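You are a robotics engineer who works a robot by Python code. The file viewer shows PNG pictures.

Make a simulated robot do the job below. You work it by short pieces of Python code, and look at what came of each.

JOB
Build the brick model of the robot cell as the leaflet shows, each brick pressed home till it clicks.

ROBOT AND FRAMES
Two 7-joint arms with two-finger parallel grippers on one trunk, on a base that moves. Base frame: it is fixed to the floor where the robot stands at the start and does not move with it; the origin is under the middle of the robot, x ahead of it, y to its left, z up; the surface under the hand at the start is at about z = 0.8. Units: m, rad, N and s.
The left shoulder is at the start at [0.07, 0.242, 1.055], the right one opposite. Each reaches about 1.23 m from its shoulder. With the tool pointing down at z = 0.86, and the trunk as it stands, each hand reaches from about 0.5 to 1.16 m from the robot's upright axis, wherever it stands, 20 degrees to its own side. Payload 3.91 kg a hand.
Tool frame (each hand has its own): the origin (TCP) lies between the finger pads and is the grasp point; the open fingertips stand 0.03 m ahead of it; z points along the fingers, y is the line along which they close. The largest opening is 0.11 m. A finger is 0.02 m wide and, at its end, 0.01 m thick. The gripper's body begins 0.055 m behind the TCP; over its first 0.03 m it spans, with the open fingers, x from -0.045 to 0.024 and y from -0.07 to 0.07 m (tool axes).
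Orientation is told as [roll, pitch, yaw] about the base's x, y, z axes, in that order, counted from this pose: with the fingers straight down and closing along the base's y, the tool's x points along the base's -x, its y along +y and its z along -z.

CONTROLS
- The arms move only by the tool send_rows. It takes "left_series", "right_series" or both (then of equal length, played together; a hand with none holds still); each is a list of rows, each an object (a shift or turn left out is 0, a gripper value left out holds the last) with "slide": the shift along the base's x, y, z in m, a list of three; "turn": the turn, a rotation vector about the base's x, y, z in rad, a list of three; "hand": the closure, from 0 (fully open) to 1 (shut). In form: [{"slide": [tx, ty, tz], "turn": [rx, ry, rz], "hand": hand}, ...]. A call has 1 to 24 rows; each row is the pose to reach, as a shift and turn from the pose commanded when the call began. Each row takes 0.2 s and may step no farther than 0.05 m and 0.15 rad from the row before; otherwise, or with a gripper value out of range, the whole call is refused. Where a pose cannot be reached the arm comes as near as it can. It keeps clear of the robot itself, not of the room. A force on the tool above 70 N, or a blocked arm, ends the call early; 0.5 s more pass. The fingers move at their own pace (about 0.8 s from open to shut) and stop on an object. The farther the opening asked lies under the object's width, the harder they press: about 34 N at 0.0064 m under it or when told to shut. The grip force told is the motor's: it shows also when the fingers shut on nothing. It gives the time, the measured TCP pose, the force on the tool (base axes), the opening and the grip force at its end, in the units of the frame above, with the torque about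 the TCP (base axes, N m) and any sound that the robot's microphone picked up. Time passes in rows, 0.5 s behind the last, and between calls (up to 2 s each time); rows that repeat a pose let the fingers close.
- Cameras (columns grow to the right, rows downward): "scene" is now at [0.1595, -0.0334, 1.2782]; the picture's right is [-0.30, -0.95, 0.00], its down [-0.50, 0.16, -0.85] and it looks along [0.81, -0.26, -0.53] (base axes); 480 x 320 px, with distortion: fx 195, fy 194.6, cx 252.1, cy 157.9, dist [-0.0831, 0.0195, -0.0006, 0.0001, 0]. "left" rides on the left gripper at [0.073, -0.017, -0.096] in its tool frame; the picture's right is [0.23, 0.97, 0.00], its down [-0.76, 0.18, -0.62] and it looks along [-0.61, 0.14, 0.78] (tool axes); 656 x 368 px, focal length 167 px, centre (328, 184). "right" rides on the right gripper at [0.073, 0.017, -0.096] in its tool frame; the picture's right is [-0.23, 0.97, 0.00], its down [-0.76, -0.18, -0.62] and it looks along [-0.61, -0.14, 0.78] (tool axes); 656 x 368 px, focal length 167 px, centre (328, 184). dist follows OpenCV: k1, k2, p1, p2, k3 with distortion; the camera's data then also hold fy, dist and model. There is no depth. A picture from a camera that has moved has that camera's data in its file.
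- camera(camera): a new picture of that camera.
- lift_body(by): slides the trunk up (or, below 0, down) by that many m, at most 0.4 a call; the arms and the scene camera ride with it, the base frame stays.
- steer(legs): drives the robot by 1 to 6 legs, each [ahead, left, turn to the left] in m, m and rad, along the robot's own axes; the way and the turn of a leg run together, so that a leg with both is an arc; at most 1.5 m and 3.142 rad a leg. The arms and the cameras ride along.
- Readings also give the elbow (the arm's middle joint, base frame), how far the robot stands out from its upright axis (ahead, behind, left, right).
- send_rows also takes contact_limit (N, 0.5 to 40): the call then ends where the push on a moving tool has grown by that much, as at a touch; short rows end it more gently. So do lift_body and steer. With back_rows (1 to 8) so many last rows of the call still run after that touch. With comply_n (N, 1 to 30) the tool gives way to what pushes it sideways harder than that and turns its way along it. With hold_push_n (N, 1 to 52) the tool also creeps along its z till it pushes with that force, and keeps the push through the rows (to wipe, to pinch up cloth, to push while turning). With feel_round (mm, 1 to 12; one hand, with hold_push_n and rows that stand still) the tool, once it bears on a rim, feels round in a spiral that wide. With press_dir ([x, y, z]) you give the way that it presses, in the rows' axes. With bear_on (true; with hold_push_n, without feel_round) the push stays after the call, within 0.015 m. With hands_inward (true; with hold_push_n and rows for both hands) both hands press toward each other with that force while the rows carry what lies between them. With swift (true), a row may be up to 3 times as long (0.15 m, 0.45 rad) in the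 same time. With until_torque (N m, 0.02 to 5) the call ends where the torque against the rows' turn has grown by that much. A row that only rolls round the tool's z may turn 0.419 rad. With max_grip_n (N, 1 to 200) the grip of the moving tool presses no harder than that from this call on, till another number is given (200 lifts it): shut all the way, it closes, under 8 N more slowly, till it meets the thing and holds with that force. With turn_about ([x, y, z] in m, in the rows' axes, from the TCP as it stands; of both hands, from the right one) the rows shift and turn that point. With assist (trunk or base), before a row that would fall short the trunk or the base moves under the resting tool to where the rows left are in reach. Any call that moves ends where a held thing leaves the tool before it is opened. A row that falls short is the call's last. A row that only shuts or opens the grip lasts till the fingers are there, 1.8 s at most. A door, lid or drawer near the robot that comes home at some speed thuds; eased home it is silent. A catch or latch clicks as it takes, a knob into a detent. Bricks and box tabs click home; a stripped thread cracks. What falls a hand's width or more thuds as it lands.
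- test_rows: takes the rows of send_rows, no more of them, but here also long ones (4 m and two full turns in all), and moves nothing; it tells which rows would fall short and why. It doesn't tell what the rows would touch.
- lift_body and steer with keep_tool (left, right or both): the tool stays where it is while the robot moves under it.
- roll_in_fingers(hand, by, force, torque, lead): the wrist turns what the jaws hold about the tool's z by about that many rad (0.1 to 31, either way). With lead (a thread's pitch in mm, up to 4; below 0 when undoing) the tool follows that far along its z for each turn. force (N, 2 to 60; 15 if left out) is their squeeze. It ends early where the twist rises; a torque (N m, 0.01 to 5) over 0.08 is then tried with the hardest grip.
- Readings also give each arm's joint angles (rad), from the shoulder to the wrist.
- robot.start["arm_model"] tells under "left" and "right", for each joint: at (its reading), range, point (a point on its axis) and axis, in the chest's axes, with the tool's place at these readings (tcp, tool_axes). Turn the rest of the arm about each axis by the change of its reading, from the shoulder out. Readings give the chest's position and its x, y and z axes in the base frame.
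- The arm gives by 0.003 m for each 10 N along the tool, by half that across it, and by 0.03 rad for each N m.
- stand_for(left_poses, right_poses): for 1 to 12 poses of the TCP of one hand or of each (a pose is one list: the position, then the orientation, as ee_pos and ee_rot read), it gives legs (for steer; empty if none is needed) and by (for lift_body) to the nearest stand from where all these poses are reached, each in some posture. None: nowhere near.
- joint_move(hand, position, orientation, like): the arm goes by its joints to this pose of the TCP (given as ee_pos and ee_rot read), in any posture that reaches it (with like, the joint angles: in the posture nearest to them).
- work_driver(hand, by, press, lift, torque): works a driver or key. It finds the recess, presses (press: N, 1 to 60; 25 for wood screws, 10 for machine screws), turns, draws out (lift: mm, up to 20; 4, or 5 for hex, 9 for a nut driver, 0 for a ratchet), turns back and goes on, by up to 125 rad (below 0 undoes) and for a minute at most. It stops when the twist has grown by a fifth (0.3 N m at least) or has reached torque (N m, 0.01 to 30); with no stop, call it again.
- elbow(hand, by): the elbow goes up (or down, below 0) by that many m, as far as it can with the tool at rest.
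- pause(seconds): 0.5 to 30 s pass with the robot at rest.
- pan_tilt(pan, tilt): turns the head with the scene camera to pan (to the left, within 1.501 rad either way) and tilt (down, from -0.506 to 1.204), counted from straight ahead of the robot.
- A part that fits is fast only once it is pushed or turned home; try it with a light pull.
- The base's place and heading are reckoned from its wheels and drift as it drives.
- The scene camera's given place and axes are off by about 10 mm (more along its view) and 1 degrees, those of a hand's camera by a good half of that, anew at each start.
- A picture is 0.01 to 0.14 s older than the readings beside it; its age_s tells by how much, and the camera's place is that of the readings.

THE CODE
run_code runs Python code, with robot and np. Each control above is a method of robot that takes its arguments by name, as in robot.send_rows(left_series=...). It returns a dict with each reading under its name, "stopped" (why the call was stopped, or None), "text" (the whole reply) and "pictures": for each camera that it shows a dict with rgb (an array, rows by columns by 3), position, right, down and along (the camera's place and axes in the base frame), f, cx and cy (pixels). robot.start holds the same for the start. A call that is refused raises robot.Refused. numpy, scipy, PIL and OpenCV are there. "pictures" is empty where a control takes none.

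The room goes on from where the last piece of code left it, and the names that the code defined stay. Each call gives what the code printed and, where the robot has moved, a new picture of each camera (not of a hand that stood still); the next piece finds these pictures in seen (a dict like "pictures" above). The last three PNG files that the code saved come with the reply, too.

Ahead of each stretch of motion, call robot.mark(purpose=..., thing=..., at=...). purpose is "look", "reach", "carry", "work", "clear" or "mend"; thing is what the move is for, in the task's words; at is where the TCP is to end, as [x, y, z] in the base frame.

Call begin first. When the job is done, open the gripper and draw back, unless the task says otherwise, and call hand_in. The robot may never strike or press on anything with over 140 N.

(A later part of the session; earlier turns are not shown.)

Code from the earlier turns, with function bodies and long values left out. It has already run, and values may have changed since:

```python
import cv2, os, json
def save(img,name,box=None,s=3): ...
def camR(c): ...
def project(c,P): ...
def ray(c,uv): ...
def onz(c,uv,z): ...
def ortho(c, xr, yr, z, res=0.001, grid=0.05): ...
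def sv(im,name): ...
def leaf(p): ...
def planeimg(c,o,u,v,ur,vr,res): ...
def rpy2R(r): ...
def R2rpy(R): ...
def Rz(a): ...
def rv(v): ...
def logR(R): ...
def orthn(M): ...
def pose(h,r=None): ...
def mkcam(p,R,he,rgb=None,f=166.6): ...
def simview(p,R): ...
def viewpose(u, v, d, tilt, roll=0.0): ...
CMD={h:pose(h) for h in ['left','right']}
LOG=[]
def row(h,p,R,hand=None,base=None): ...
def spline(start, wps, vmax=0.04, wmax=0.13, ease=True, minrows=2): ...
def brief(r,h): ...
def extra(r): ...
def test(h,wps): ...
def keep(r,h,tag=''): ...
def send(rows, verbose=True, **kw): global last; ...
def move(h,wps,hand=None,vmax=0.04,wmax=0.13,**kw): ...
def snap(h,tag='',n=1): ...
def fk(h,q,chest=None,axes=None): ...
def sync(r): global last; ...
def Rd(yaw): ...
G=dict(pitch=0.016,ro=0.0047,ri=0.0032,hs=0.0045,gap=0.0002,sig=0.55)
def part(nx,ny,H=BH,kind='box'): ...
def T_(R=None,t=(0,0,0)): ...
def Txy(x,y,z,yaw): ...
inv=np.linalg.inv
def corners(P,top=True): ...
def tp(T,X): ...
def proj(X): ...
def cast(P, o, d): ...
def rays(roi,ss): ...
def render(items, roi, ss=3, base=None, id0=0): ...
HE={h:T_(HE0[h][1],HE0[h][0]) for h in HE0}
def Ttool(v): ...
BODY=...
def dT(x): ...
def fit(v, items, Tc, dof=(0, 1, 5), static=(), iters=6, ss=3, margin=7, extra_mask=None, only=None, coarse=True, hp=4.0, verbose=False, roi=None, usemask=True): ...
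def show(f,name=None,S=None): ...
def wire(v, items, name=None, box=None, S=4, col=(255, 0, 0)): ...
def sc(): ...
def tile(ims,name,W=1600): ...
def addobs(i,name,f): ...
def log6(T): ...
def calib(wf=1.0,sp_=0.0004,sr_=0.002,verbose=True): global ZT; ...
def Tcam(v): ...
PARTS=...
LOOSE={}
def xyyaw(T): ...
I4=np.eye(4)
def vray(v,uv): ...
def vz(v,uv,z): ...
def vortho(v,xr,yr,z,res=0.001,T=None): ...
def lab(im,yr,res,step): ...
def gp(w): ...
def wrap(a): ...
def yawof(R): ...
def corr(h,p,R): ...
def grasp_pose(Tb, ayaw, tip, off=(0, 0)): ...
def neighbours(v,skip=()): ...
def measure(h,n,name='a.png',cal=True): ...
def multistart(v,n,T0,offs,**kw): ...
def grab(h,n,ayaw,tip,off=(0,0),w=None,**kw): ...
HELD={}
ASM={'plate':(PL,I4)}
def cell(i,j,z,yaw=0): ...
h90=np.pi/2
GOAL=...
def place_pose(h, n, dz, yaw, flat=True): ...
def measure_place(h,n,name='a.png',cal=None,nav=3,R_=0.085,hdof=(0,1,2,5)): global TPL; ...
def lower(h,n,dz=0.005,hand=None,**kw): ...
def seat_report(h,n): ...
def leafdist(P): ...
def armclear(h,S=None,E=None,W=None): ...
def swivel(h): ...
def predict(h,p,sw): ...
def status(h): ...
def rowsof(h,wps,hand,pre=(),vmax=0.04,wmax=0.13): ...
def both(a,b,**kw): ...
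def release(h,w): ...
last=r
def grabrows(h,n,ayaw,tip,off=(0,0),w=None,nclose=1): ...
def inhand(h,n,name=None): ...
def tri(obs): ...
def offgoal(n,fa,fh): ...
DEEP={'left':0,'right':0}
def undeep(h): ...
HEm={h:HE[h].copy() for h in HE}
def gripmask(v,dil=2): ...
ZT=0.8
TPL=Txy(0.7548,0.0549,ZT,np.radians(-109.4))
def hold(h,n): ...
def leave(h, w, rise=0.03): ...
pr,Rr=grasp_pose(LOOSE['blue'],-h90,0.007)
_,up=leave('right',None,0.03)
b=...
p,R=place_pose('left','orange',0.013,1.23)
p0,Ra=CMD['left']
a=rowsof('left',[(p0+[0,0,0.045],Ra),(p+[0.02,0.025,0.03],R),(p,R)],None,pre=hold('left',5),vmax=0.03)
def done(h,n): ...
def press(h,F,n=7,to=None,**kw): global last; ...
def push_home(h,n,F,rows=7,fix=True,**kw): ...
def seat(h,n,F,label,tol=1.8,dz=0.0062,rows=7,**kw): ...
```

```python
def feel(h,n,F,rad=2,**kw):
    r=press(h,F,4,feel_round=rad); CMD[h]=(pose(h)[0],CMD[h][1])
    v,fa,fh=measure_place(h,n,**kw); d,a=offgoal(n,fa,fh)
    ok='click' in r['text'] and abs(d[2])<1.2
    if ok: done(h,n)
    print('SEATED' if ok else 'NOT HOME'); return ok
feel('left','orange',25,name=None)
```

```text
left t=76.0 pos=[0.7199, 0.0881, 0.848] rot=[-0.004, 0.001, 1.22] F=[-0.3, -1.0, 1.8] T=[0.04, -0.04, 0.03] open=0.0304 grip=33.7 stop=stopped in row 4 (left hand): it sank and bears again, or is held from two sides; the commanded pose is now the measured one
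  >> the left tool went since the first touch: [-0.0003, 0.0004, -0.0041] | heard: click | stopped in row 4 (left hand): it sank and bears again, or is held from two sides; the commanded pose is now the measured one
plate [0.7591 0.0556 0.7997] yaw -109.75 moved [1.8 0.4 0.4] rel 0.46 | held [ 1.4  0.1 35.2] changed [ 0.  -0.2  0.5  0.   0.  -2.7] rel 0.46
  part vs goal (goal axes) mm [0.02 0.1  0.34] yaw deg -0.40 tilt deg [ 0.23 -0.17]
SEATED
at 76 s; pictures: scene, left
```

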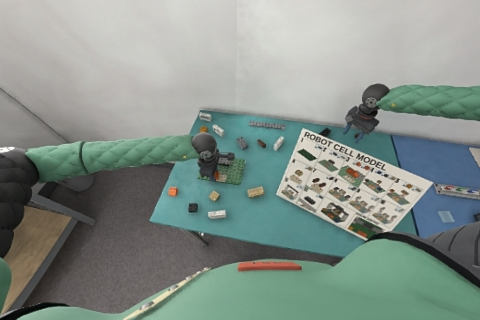

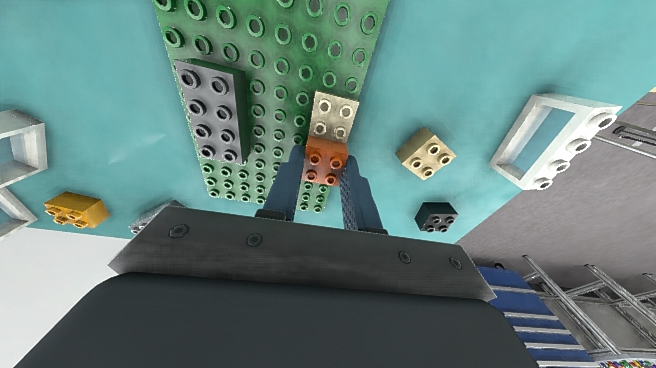

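```python
DEEP['left']=0
def feel(h,n,F,rad=2,**kw):
    r=press(h,F,4,feel_round=rad)
    if r['stopped'] and 'now the measured' in r['stopped']: CMD[h]=pose(h); DEEP[h]=0
    v,fa,fh=measure_place(h,n,**kw); d,a=offgoal(n,fa,fh)
    ok='click' in r['text'] and abs(d[2])<1.2
    if ok: done(h,n)
    print('SEATED' if ok else 'NOT HOME'); return ok
CMD['left']=pose('left')
v,f,f6=measure('right','blue',name=None)
pl,Rl=grasp_pose(LOOSE['slope'],-np.pi,0.0045); pr,Rr=grasp_pose(LOOSE['blue'],-h90,0.0075)
robot.mark(purpose='clear',thing='orange 2x2 brick',at=(CMD['left'][0]+[0,0,0.03]).tolist())
pre,up=leave('left',0.044,0.032); r=send({'left':pre},verbose=False)
a=rowsof('left',[up,(np.array([0.70,0.18,0.895]),Rd(0.4)),(pl+[0,0,0.034],Rl)],gp(0.048))
b=rowsof('right',[corr('right',pr+[0,0,0.032],Rr)],gp(0.048),vmax=0.02)
robot.mark(purpose='reach',thing='orange slope brick',at=pl.tolist())
r=both(a,b); status('right')
v,f,f6=measure('left','slope')
for lip in(0.002,0.0035,0.005,0.0065):
    PARTS['slope']['lip']=lip; print(lip,fit(v,[(PARTS['slope'],I4)],f['T'],dof=(0,1,5),coarse=False)['rel'])
PARTS['slope']['lip']=0.0035
v,f,f6=measure('right','blue',name='b.png')
```

```text
blue at [ 0.7384 -0.5168  0.8   ] yaw 28.8 moved [ 0.9 -1.8] 0.4 rel 0.57 | free z [ 0.7386 -0.5174  0.7982] 28.9 rel 0.56
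left t=80.0 pos=[0.6815, 0.2692, 0.8684] rot=[-0.008, 0.008, -0.323] F=[0.1, 0.8, 1.1] T=[-0.02, 0.02, 0.01] open=0.0484 grip=0.2 stop=None
right t=80.0 pos=[0.7394, -0.5174, 0.8672] rot=[0.004, 0.002, -1.072] F=[0.4, 0.5, -0.1] T=[0.0, 0.0, 0.02] open=0.0478 grip=0.2 stop=None
  >> left joints allow a turn about the tool's z of: [1.047, -5.411] | right joints allow a turn about the tool's z of: [4.363, -1.571]
   right q [1.471, 1.332, -2.101, 1.878, -1.817, 0.976, -1.44] elbow [0.3769, -0.7274, 1.3486] swivel 23 leaflet clearance 0.113
slope at [0.6835 0.2707 0.8   ] yaw 162.5 moved [0.7 1.5] 0.8 rel 0.43 | free z [0.6841 0.2706 0.7986] 162.9 rel 0.40
0.002 0.477794032507513
0.0035 0.42528739051593406
0.005 0.37932135978404047
0.0065 0.3406333654887257
blue at [ 0.738  -0.5157  0.8   ] yaw 29.0 moved [-0.4  1.1] 0.1 rel 0.55 | free z [ 0.7383 -0.5164  0.7986] 29.1 rel 0.54
at 80 s; pictures: scene, right, left, a.png, b.png
```

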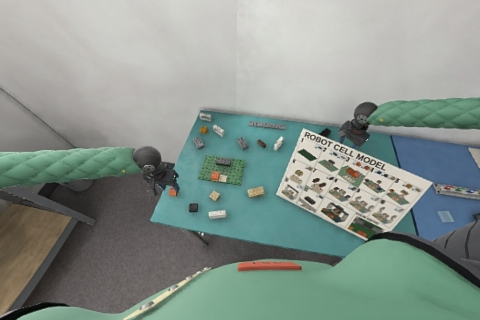

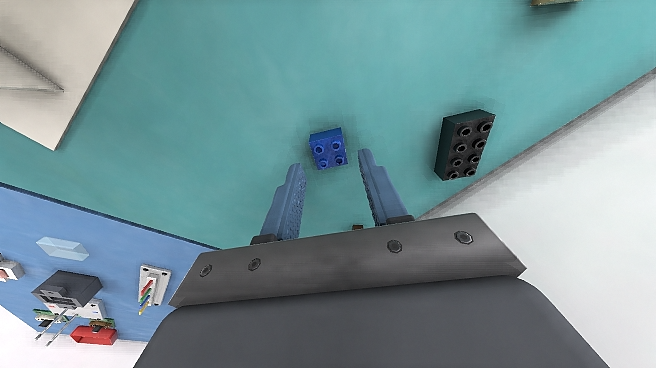

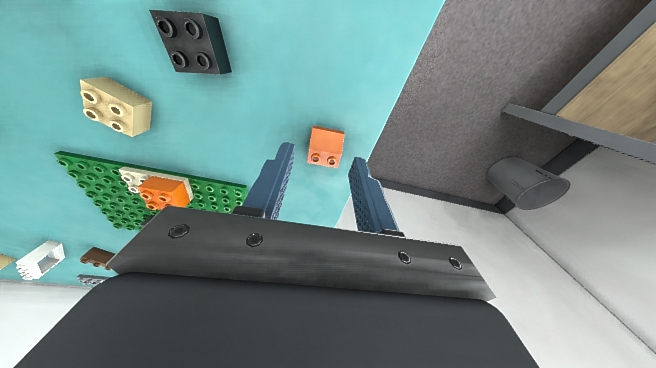

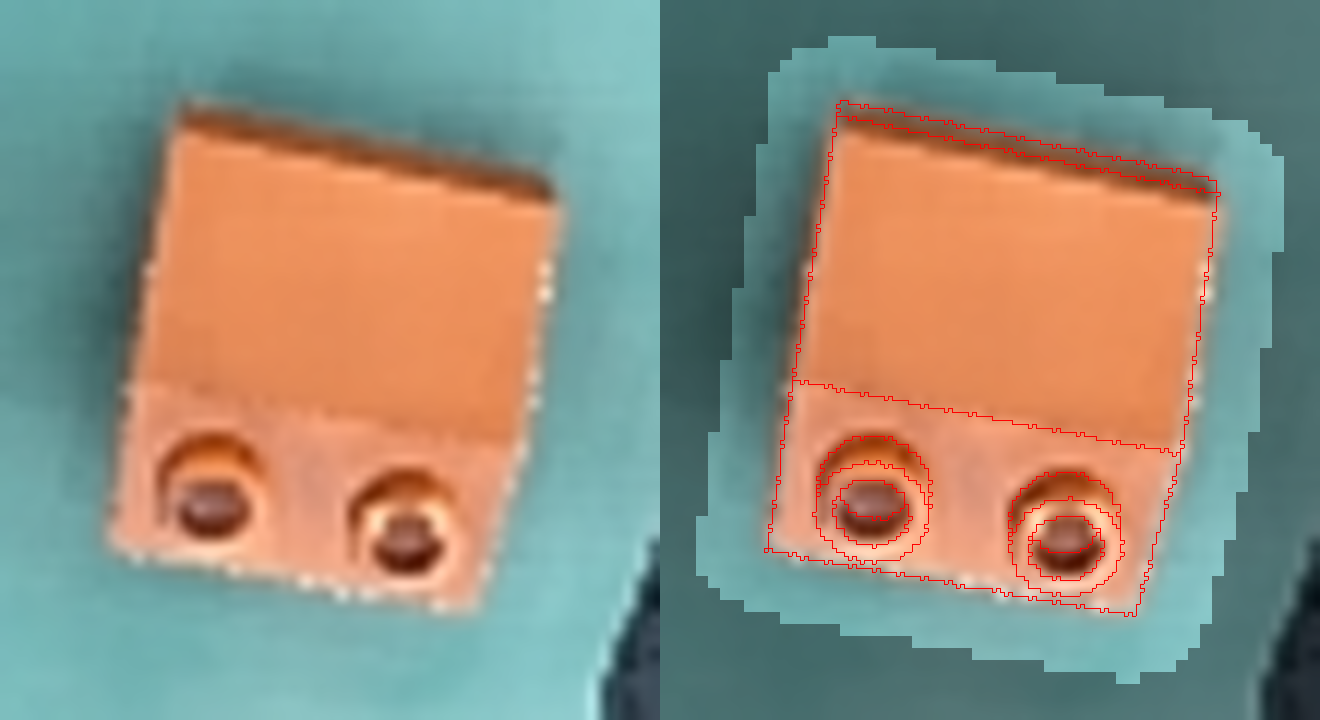

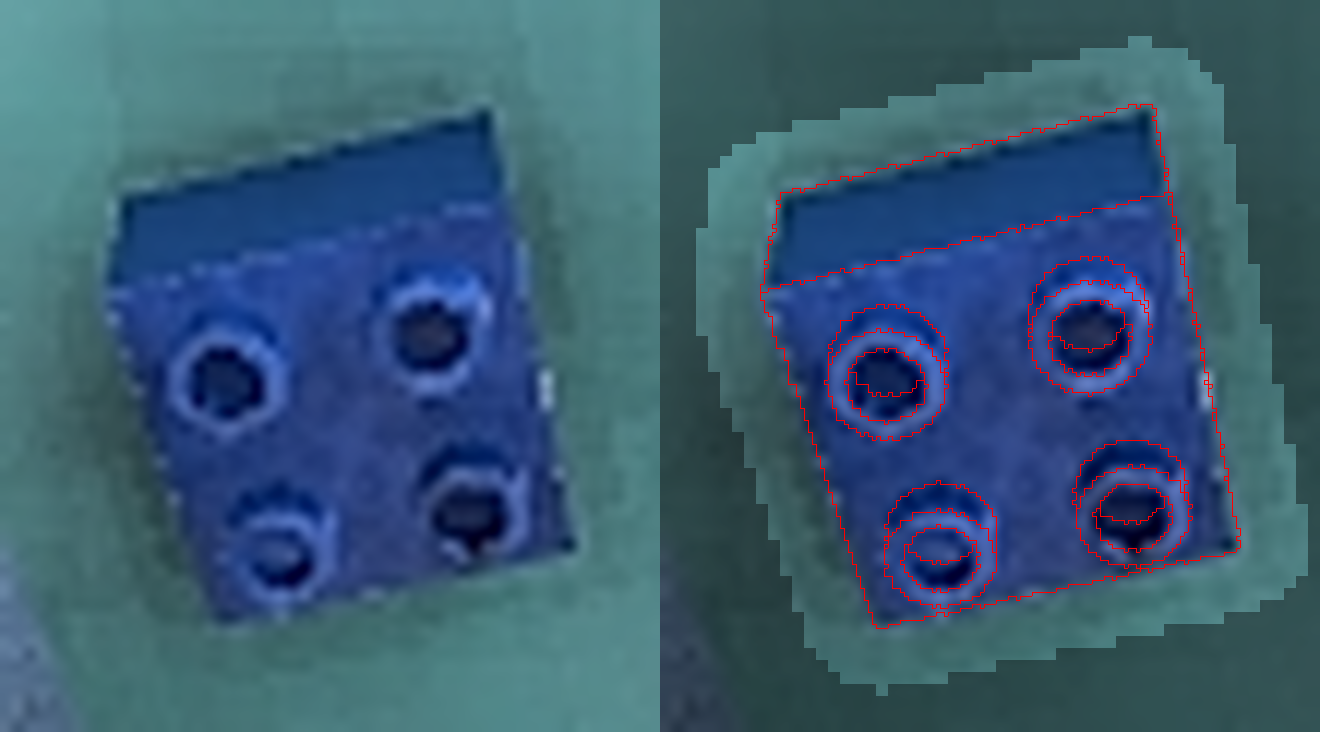

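```python
PARTS['slope']['lip']=0.0065
v,f,f6=measure('left','slope',name=None,cal=False)
a=grabrows('left','slope',-np.pi,0.0045); b=grabrows('right','blue',-h90,0.008)
n_=max(len(a),len(b)); a=a[:-1]+[a[-2]]*(n_-len(a))+a[-1:]; b=b[:-1]+[b[-2]]*(n_-len(b))+b[-1:]
r=both(a,b)
inhand('left','slope'); inhand('right','blue')
assert r['left_grasp_force']>25 and r['right_grasp_force']>25
p,R=place_pose('left','slope',0.013,1.23); ei=TPL[:3,0]; ej=TPL[:3,1]; p=p+0.006*ei
robot.mark(purpose='carry',thing='orange slope brick',at=(p-[0,0,0.013]-0.006*ei).tolist())
p0,Ra=CMD['left']
r=move('left',[(p0+[0,-0.01,0.05],Ra),(np.array([0.70,0.14,0.905]),Rd(0.75)),(p+0.003*ei+[0,0,0.035],R),(p,R)])
v,fa,fh=measure_place('left','slope')
```

```text
slope at [0.6833 0.2707 0.8   ] yaw 162.9 moved [-0.2  0. ] 0.3 rel 0.34 | free z [0.6839 0.2707 0.7988] 162.9 rel 0.33
left t=82.3 pos=[0.6833, 0.2695, 0.8341] rot=[0.005, 0.0, -0.294] F=[0.3, 0.6, 0.4] T=[0.02, -0.01, 0.0] open=0.0307 grip=33.9 stop=None
right t=82.3 pos=[0.7381, -0.5154, 0.84] rot=[-0.002, 0.002, -1.061] F=[-2.1, 0.5, 2.7] T=[0.0, -0.02, 0.0] open=0.0306 grip=34.4 stop=None
  >> left joints allow a turn about the tool's z of: [1.047, -5.411] | right joints allow a turn about the tool's z of: [4.363, -1.571]
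slope in hand mm [-1.3  0.3 35.6] yaw deg 0.02 rel 0.40
blue in hand mm [-0.9  0.1 40.4] yaw deg -0.11 rel 0.55
left t=85.9 pos=[0.7066, 0.0499, 0.8617] rot=[-0.003, 0.007, 1.224] F=[0.1, -0.1, 0.4] T=[-0.01, -0.02, 0.02] open=0.0307 grip=33.6 stop=None
  >> left joints allow a turn about the tool's z of: [2.967, -4.014]
plate [0.7583 0.056  0.8001] yaw -109.79 moved [-0.8  0.4  0.1] rel 0.47 | held [-1.2  0.1 35.6] changed [ 0.   0.2  0.   0.  -0.   9.1] rel 0.41
  part vs goal (goal axes) mm [ 6.23  1.41 13.23] yaw deg 0.42 tilt deg [-0.4  -0.46]
at 86 s; pictures: scene, right, left, a.png
```

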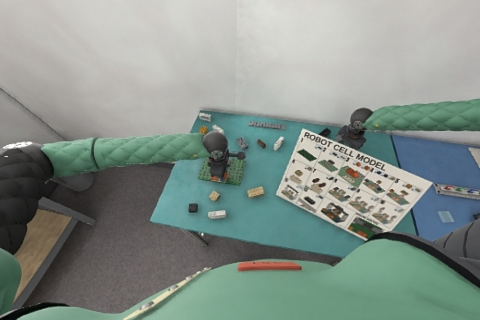

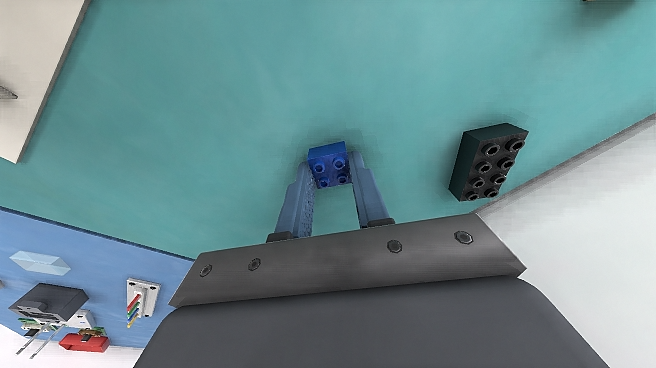

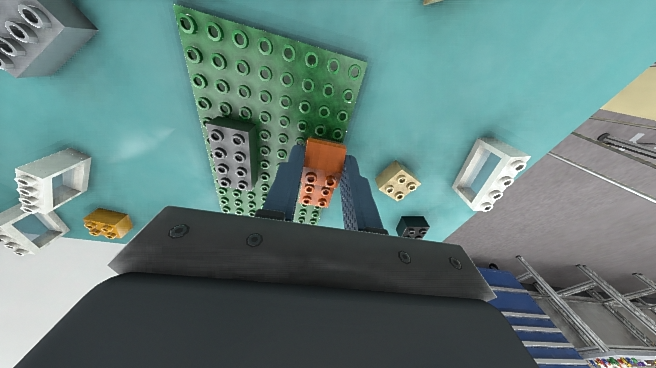

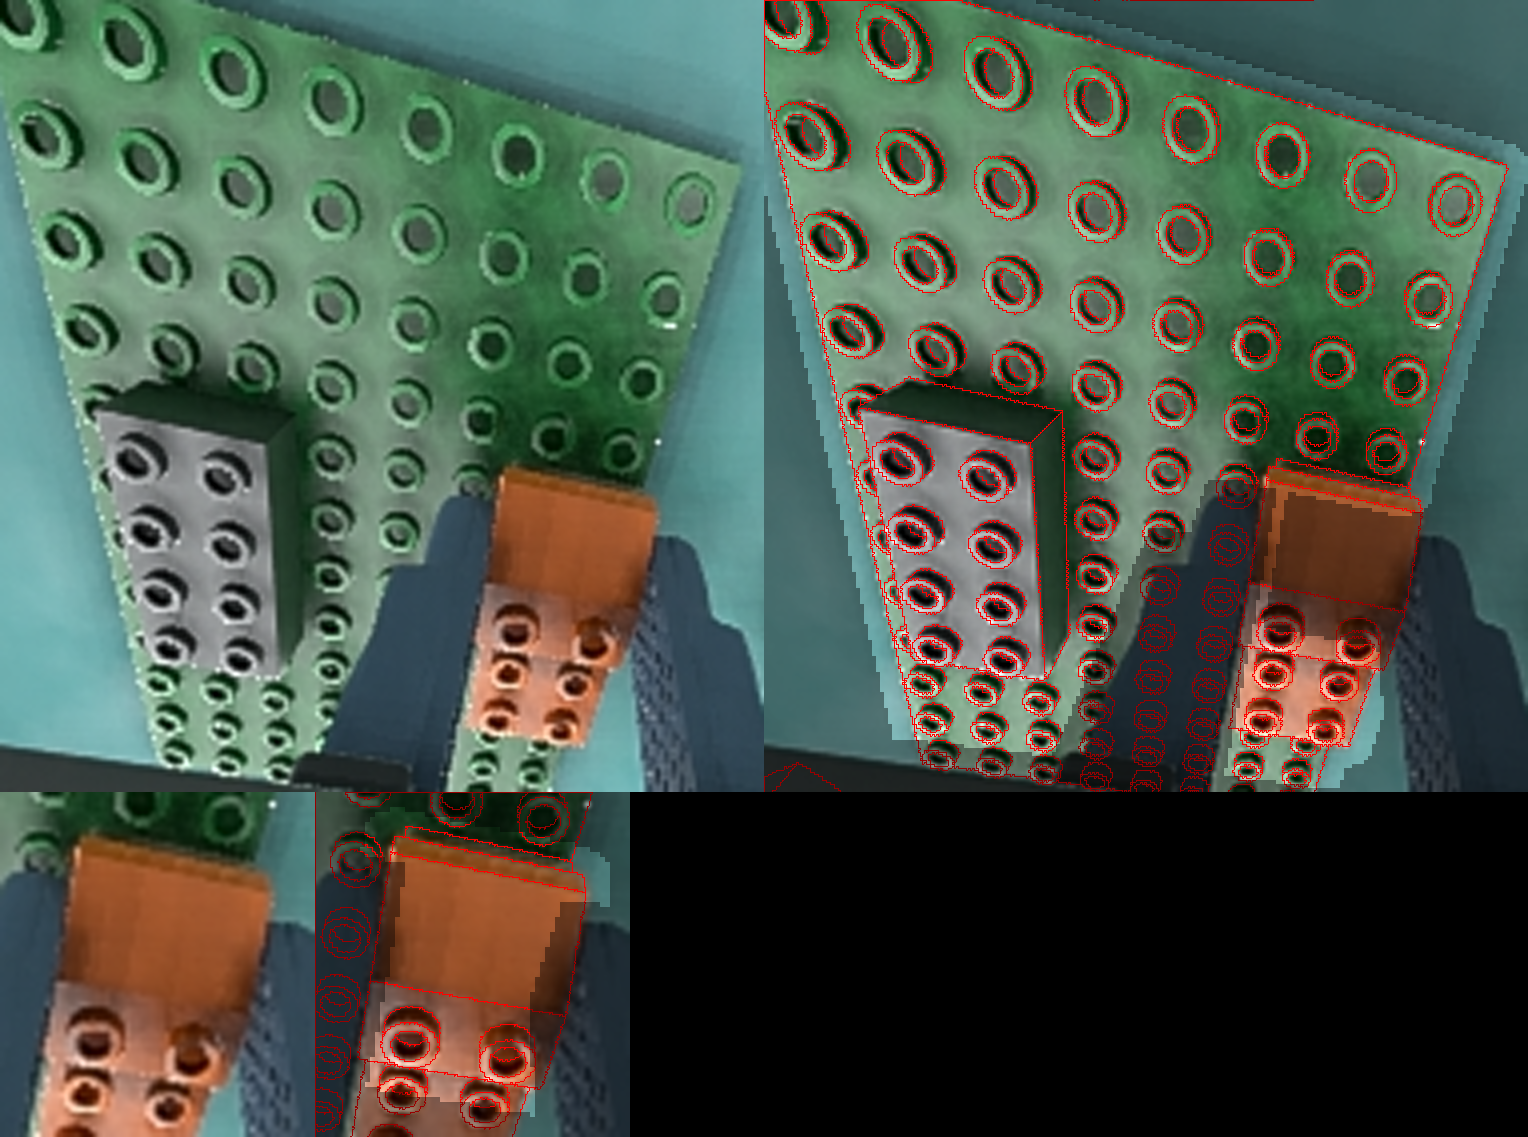

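```python
def nudge(h,n,d,a,dz=0.0052):
    p0,Ra=CMD[h]; A=(TPL@GOAL[n])[:3,:3]
    pn=p0-A@np.array([d[0],d[1],d[2]-dz*1000])/1000
    Rn=Rz(-np.radians(a))@Ra if abs(a)>0.35 else Ra
    return send({h:[(pn,Rn,None)]},verbose=False)
def seat(h,n,F,label,tol=0.55,dz=0.0068,rows=7,skip_lower=False,**kw):
    robot.mark(purpose='work',thing=label,at=place_pose(h,n,0,yawof(CMD[h][1]))[0].tolist())
    if not skip_lower: r=lower(h,n,dz)
    for k in range(3):
        v,fa,fh=measure_place(h,n,name=None,**kw); d,a=offgoal(n,fa,fh)
        if np.hypot(*d[:2])<=tol and abs(a)<0.6: break
        if k==2 or np.hypot(*d[:2])>4: print('NOT PRESSED: off'); return False
        r=nudge(h,n,d,a,0.0058-0.0005*k); print('  nudged; F',r[h+'_force'])
    return push_home(h,n,F,rows,fix=False,**kw)
seat('left','slope',27,'orange slope brick')
```

```text
left t=86.6 pos=[0.7071, 0.055, 0.855] rot=[0.01, -0.001, 1.214] F=[0.9, -0.7, -1.0] T=[-0.04, 0.0, -0.03] open=0.0307 grip=33.6 stop=None
  >> left joints allow a turn about the tool's z of: [2.793, -4.189]
plate [0.7578 0.0554 0.7998] yaw -109.85 moved [-0.5 -0.6 -0.2] rel 0.47 | held [-1.2  0.  35.4] changed [ 0.1  0.1  0.1 -0.   0.   4.3] rel 0.44
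  part vs goal (goal axes) mm [0.38 0.03 6.92] yaw deg 0.15 tilt deg [0.06 0.29]
left t=88.2 pos=[0.7066, 0.0559, 0.8474] rot=[0.005, -0.002, 1.217] F=[-1.1, 3.0, 27.6] T=[0.01, -0.04, 0.06] open=0.0307 grip=33.8 stop=None
  >> heard: click
plate [0.7571 0.0552 0.8001] yaw -109.84 moved [-0.7 -0.1  0.2] rel 0.47 | held [-1.1  0.1 35.5] changed [ 0.1 -0.1 -0.  -0.  -0.  -3.4] rel 0.38
  part vs goal (goal axes) mm [-0.65 -0.01 -0.91] yaw deg 0.12 tilt deg [ 0.11 -0.  ]
SEATED
at 88 s; pictures: scene, left, a.png
```

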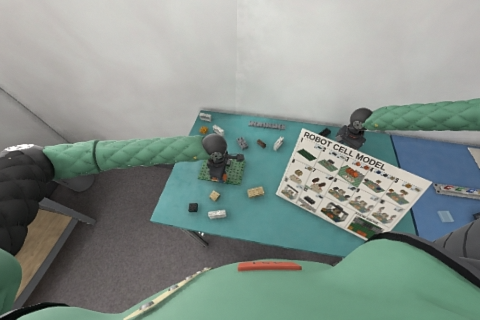

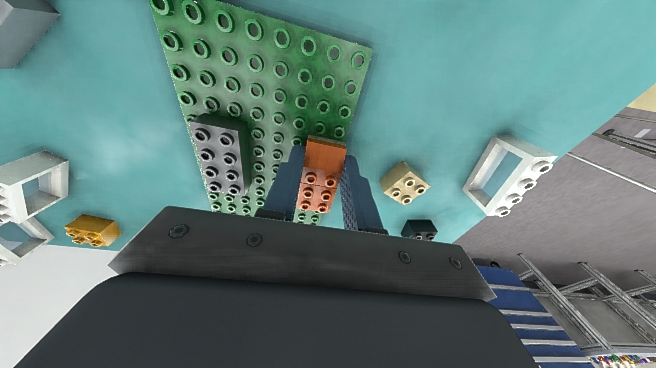

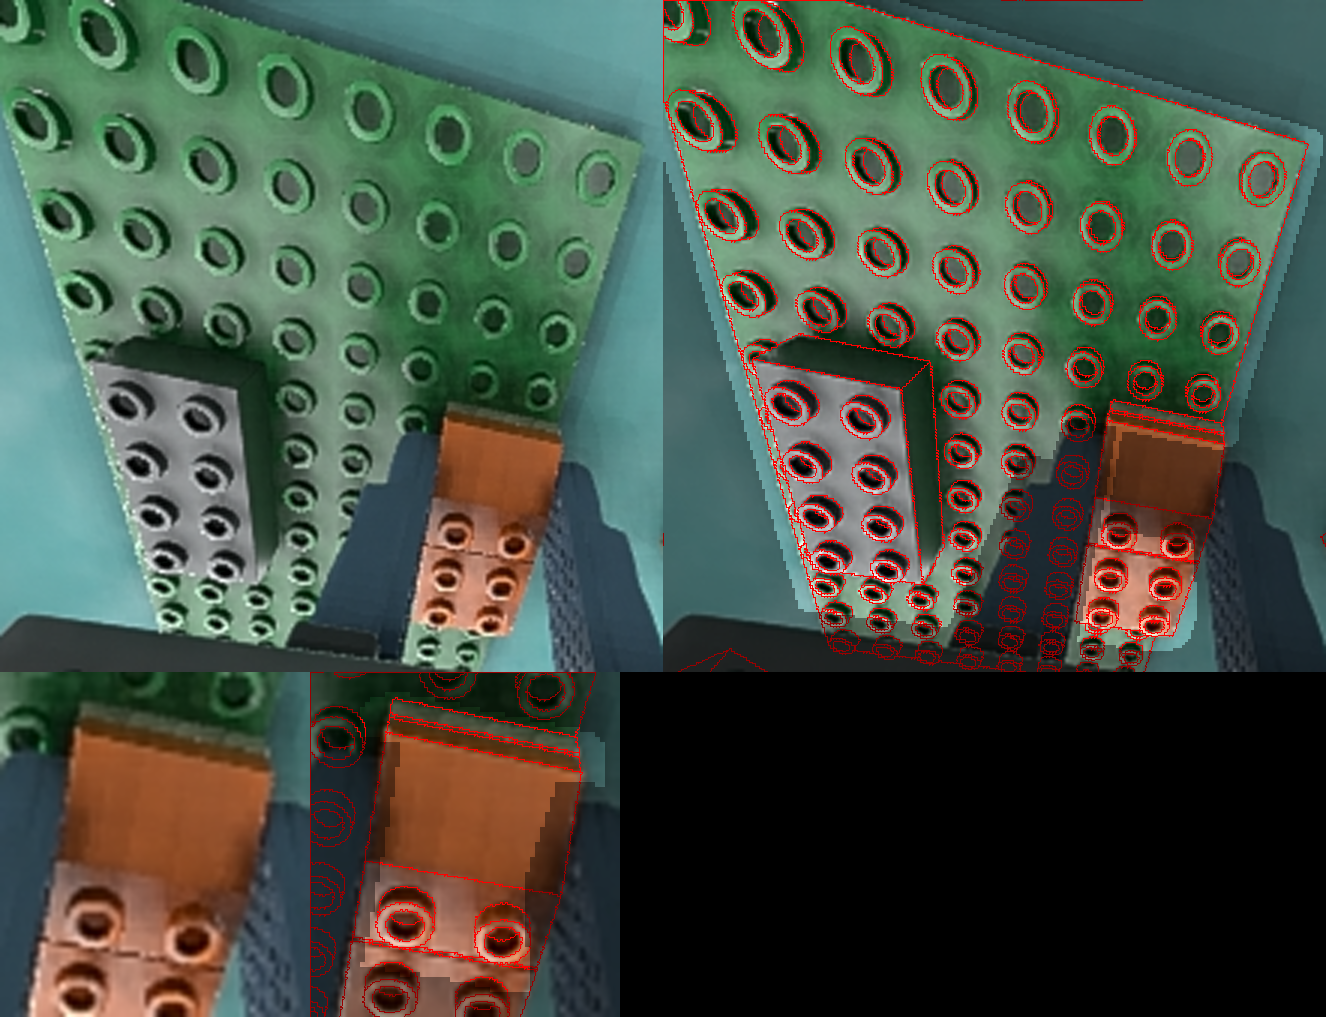

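```python
for sw in(5,8,12,16): print(sw,round(predict('right',(TPL@GOAL['blue'])[:3,3]+[0,0,0.04],sw)[1],3))
robot.mark(purpose='clear',thing='orange slope brick',at=(CMD['left'][0]+[0,0,0.03]).tolist())
pre,up=leave('left',0.044,0.032); r=send({'left':pre},verbose=False)
pl,Rl=grasp_pose(LOOSE['black'],h90,0.008)
a=rowsof('left',[up,(np.array([0.64,0.14,0.90]),Rl),(pl+[0,0,0.032],Rl)],gp(0.048),vmax=0.03)
p,R=place_pose('right','blue',0.013,-1.91); p0,Ra=CMD['right']
b=rowsof('right',[(p0+[0.015,0.01,0.06],Ra),(np.array([0.81,-0.42,0.965]),Rd(-1.3)),(np.array([0.86,-0.27,0.975]),Rd(-1.55)),(np.array([0.775,-0.07,0.955]),Rd(-1.85)),(p+[0.006,-0.004,0.05],R)],None)
robot.mark(purpose='carry',thing='blue 2x2 brick',at=(p-[0,0,0.013]).tolist())
r=both(a,b); status('right'); print(predict('right',p-[0,0,0.013],swivel('right')))
v,f,f6=measure('left','black')
```

```text
5 0.017
8 0.024
12 0.034
16 0.045
left t=94.9 pos=[0.5959, 0.1862, 0.8705] rot=[-0.005, 0.008, 1.43] F=[0.5, 0.0, 0.6] T=[0.06, 0.04, 0.0] open=0.0477 grip=0.2 stop=None
right t=94.9 pos=[0.6915, -0.0066, 0.9116] rot=[0.001, 0.0, -1.915] F=[0.4, 0.7, 0.0] T=[0.0, 0.0, 0.02] open=0.0306 grip=34.2 stop=None
  >> left joints allow a turn about the tool's z of: [3.142, -4.014] | right joints allow a turn about the tool's z of: [3.142, -3.665]
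   right q [1.382, 0.574, -1.965, 2.115, -1.99, 1.243, 0.422] elbow [0.6844, -0.4757, 1.283] swivel 8 leaflet clearance 0.070
(array([ 0.68059279, -0.45949444,  1.24070084]), np.float64(0.025583338786965525))
black at [0.5968 0.1874 0.8   ] yaw -7.9 moved [0.4 1.1] 0.1 rel 0.44 | free z [0.5968 0.1882 0.7983] -7.9 rel 0.42
at 95 s; pictures: scene, right, left, a.png
```

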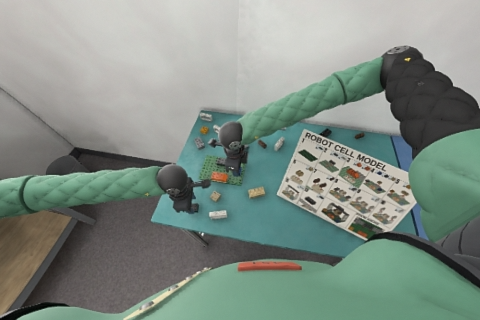

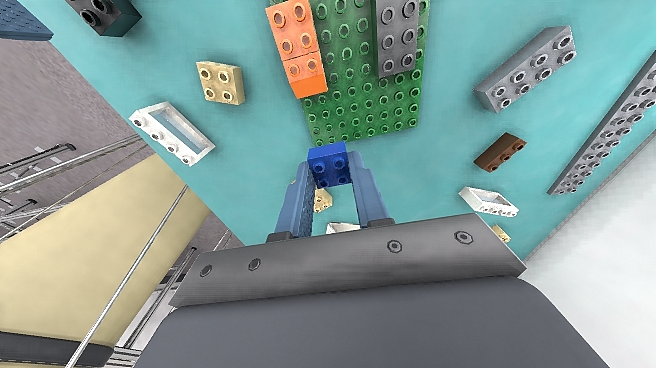

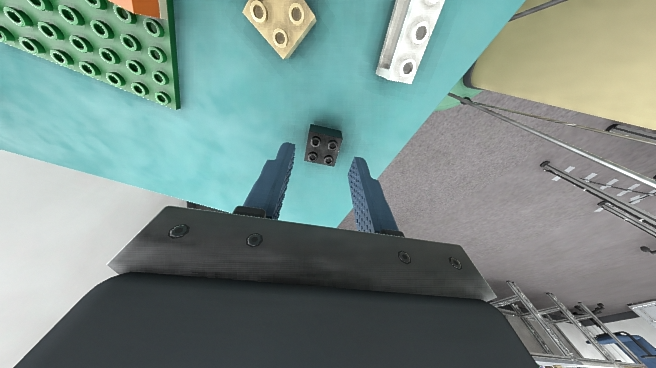

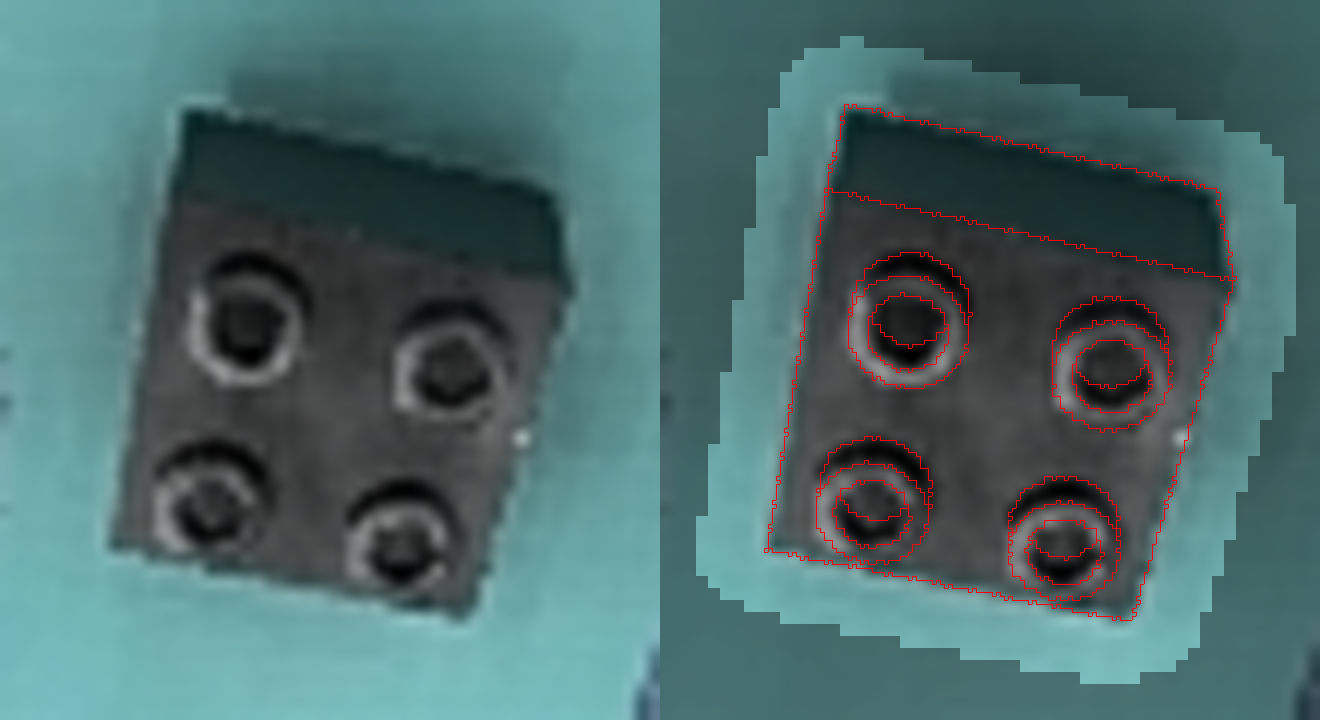

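```python
v,fa,fh=measure_place('right','blue',name=None,R_=0.11)
a=grabrows('left','black',h90,0.0085,nclose=4)
b=rowsof('right',[corr('right',*place_pose('right','blue',0.012,-1.91))],None,vmax=0.02)
r=both(a,b); status('right'); inhand('left','black')
v,fa,fh=measure_place('right','blue')
```

```text
plate [0.7566 0.0535 0.7997] yaw -109.98 moved [-0.5 -1.8 -0.3] rel 0.52 | held [-1.7 -0.3 41.7] changed [-0.3 -0.8 -1.3 -0.  -0.  -2.8] rel 0.51
  part vs goal (goal axes) mm [ 0.42  7.12 63.77] yaw deg 0.20 tilt deg [-0.11 -0.17]
left t=97.3 pos=[0.5965, 0.1876, 0.8377] rot=[-0.003, 0.0, 1.431] F=[-0.1, 0.6, 0.2] T=[0.03, 0.01, 0.01] open=0.0304 grip=34.1 stop=None
right t=97.3 pos=[0.6838, -0.003, 0.8567] rot=[0.001, -0.002, -1.925] F=[1.0, 0.1, -0.3] T=[0.01, -0.05, 0.0] open=0.0306 grip=33.3 stop=None
  >> left joints allow a turn about the tool's z of: [3.142, -4.014] | right joints allow a turn about the tool's z of: [3.316, -3.665]
   right q [1.325, 0.55, -1.998, 2.063, -2.056, 1.204, 0.44] elbow [0.6822, -0.4606, 1.2498] swivel 8 leaflet clearance 0.034
black in hand mm [-1.9  0.3 39.8] yaw deg 0.11 rel 0.47
plate [0.7557 0.0536 0.7974] yaw -110.03 moved [-0.9  0.1 -2.4] rel 0.49 | held [-0.7 -0.  40.4] changed [ 0.2  1.   1.3  0.  -0.   3.7] rel 0.47
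  part vs goal (goal axes) mm [-1.41 -0.12 12.52] yaw deg -0.11 tilt deg [-0.23 -0.17]
at 97 s; pictures: scene, right, left, a.png
```

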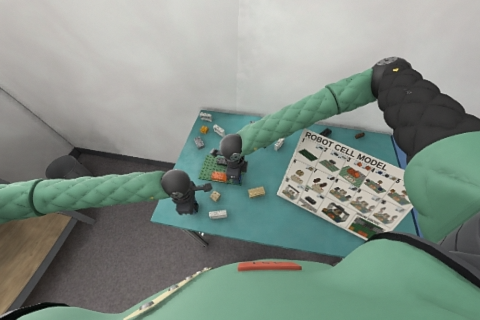

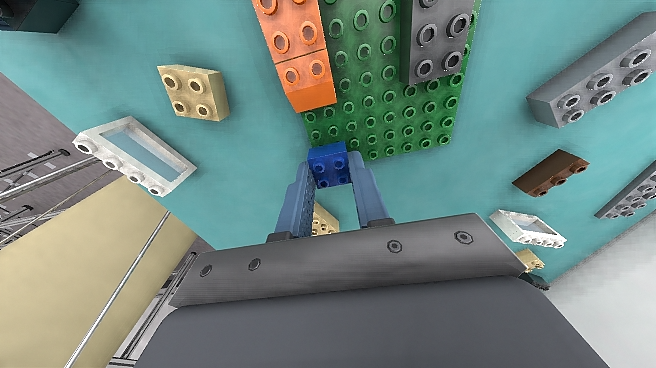

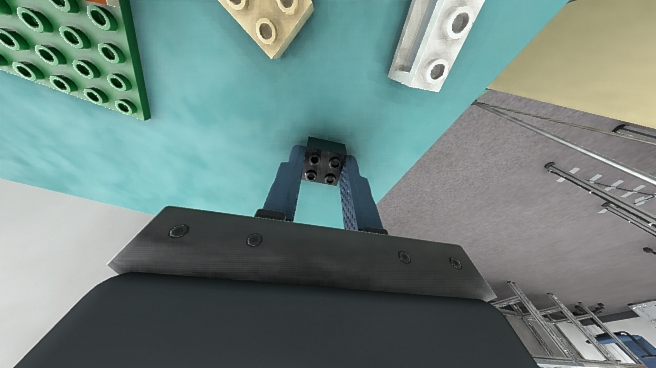

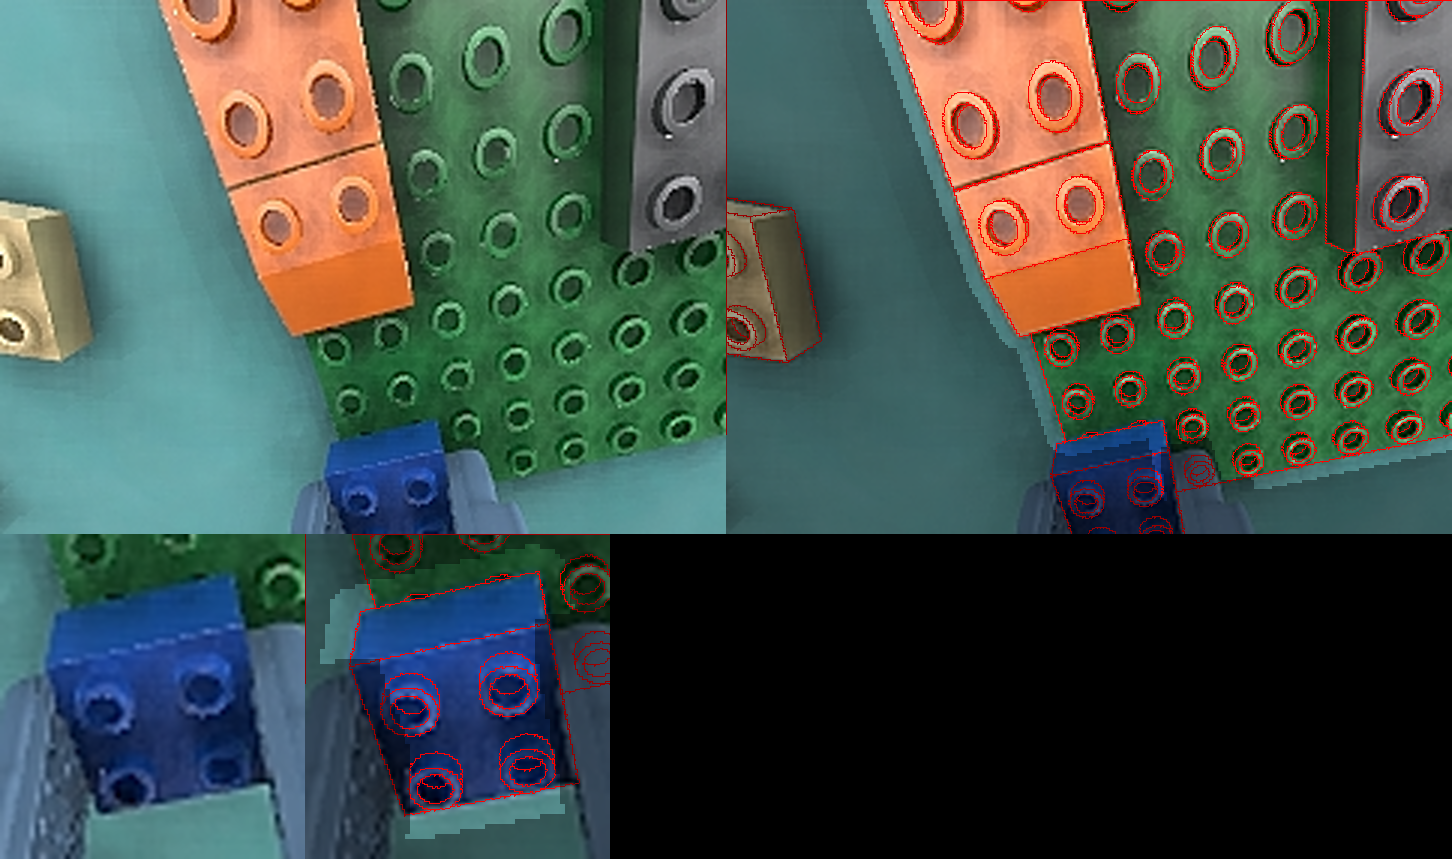

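```python
seat('right','blue',27,'blue 2x2 brick'); status('right')
```

```text
right t=98.0 pos=[0.6835, -0.0046, 0.8528] rot=[-0.003, 0.006, -1.926] F=[-0.9, 0.6, -0.2] T=[-0.01, 0.0, -0.01] open=0.0306 grip=33.6 stop=None
  >> right joints allow a turn about the tool's z of: [3.491, -3.665]
plate [0.7561 0.0535 0.7986] yaw -110.11 moved [ 0.4 -0.1  1.2] rel 0.49 | held [-0.5  0.1 40.1] changed [ 0.1  0.2  0.3  0.  -0.   0.6] rel 0.49
  part vs goal (goal axes) mm [-0.17 -0.25  7.75] yaw deg -0.05 tilt deg [0.23 0.06]
right t=99.6 pos=[0.6837, -0.0032, 0.8461] rot=[-0.001, 0.005, -1.922] F=[-3.1, -4.4, 25.6] T=[-0.12, 0.1, 0.0] open=0.0306 grip=34.2 stop=None
  >> heard: click
plate [0.7562 0.0552 0.7998] yaw -110.13 moved [0.1 1.7 1.2] rel 0.50 | held [-0.6 -0.  40.3] changed [-0.1 -0.1 -0.3 -0.  -0.   0.8] rel 0.54
  part vs goal (goal axes) mm [ 0.26 -0.07 -0.4 ] yaw deg 0.24 tilt deg [ 0.17 -0.06]
SEATED
   right q [1.304, 0.548, -2.002, 2.044, -2.072, 1.19, 0.429] elbow [0.6801, -0.4667, 1.2387] swivel 8 leaflet clearance 0.023
at 100 s; pictures: scene, right, a.png
```

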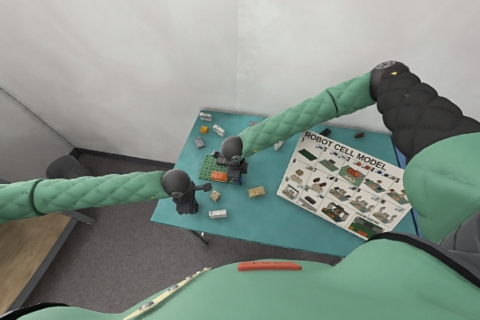

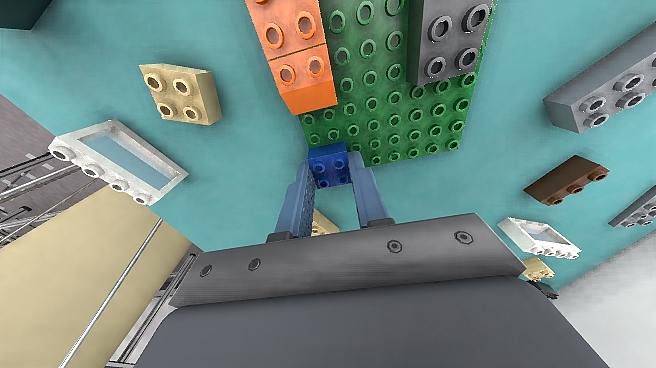

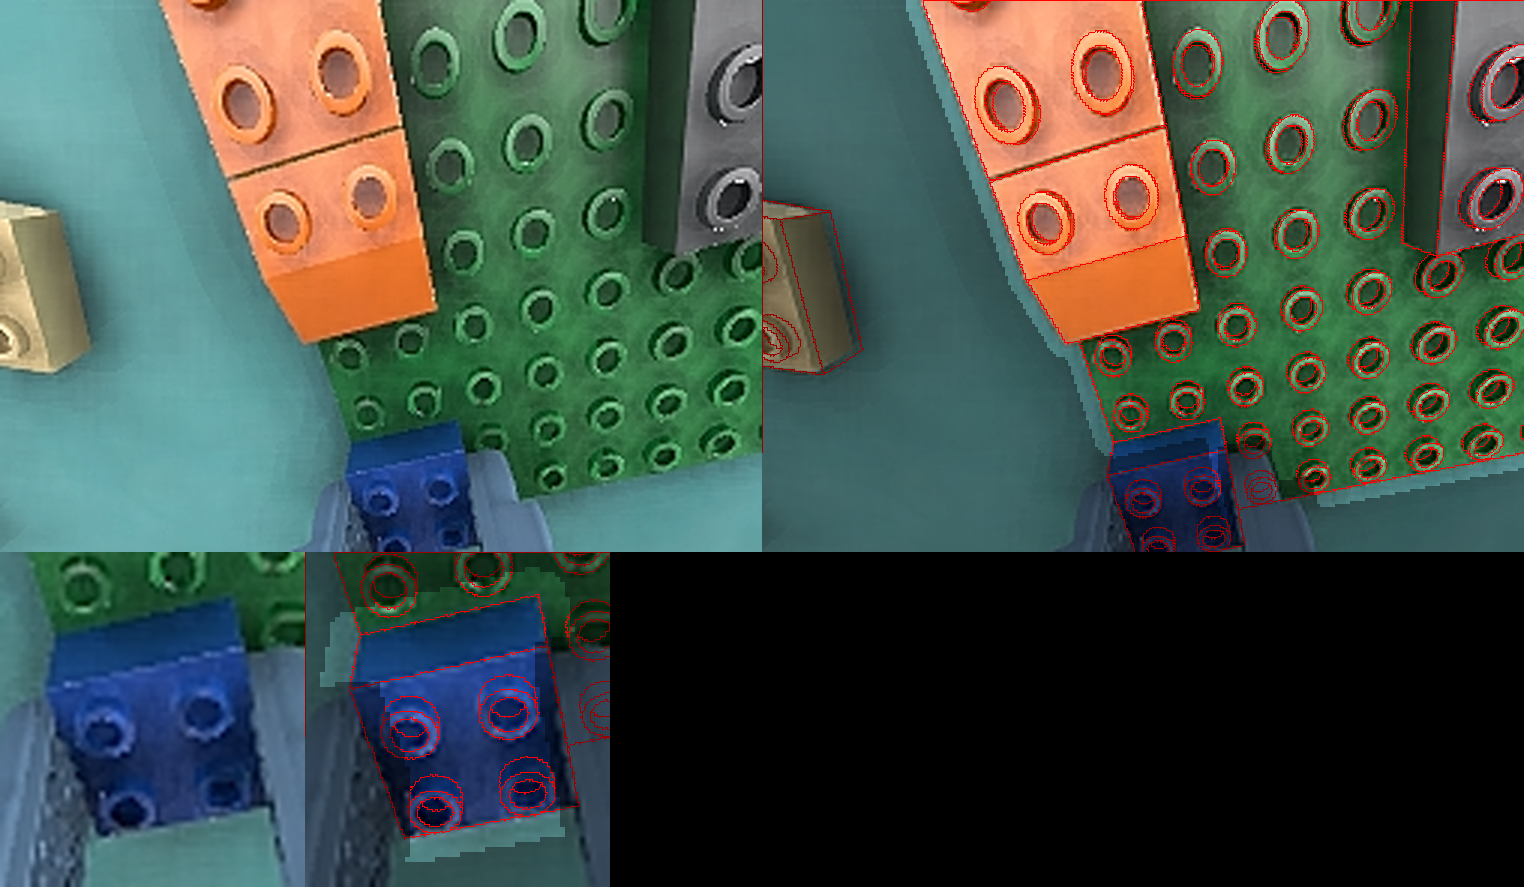

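```python
robot.mark(purpose='clear',thing='blue 2x2 brick',at=(CMD['right'][0]+[0,0,0.03]).tolist())
pre,up=leave('right',0.044,0.04); r=send({'right':pre},verbose=False)
pr,Rr=grasp_pose(LOOSE['tanB'],-h90,0.007)
b=rowsof('right',[up,(np.array([0.775,-0.08,0.95]),Rd(-1.75)),(np.array([0.855,-0.25,0.95]),Rd(-1.4)),(pr+[0,0.008,0.075],Rr),(pr+[0,0,0.034],Rr)],gp(0.048))
p,R=place_pose('left','black',0.013,1.23); p0,Ra=CMD['left']
a=rowsof('left',[(p0+[0.005,0,0.04],Ra),(p+[-0.02,0.008,0.025],R),(p,R)],None,pre=hold('left',2),vmax=0.025)
robot.mark(purpose='carry',thing='black 2x2 brick',at=(p-[0,0,0.013]).tolist())
r=both(a,b); status('right')
v,f,f6=measure('right','tanB',name='b.png')
v,fa,fh=measure_place('left','black')
```

```text
left t=105.3 pos=[0.7378, 0.1437, 0.8606] rot=[-0.007, 0.003, 1.221] F=[-1.1, 0.4, 0.2] T=[-0.01, 0.0, -0.01] open=0.0304 grip=34.0 stop=None
right t=105.3 pos=[0.8523, -0.3601, 0.87] rot=[0.003, -0.005, -1.233] F=[-0.7, -0.4, -0.4] T=[0.02, 0.02, -0.03] open=0.0481 grip=0.0 stop=None
  >> left joints allow a turn about the tool's z of: [2.618, -4.363] | right joints allow a turn about the tool's z of: [4.014, -1.92]
   right q [1.461, 1.014, -2.042, 1.787, -1.784, 1.03, -1.054] elbow [0.5305, -0.6542, 1.3297] swivel 20 leaflet clearance 0.115
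tanB at [ 0.8532 -0.3625  0.8   ] yaw 20.1 moved [1.6 0.3] 0.5 rel 0.47 | free z [ 0.8533 -0.3629  0.7993] 20.2 rel 0.46
plate [0.7574 0.0546 0.8004] yaw -110.27 moved [ 1.2 -0.6  0.4] rel 0.44 | held [-1.9  0.4 40. ] changed [-0.1  0.  -0.1  0.   0.   8. ] rel 0.46
  part vs goal (goal axes) mm [ 1.44 -1.44 13.87] yaw deg 0.57 tilt deg [-0.17 -0.23]
at 105 s; pictures: scene, right, left, b.png, a.png
```

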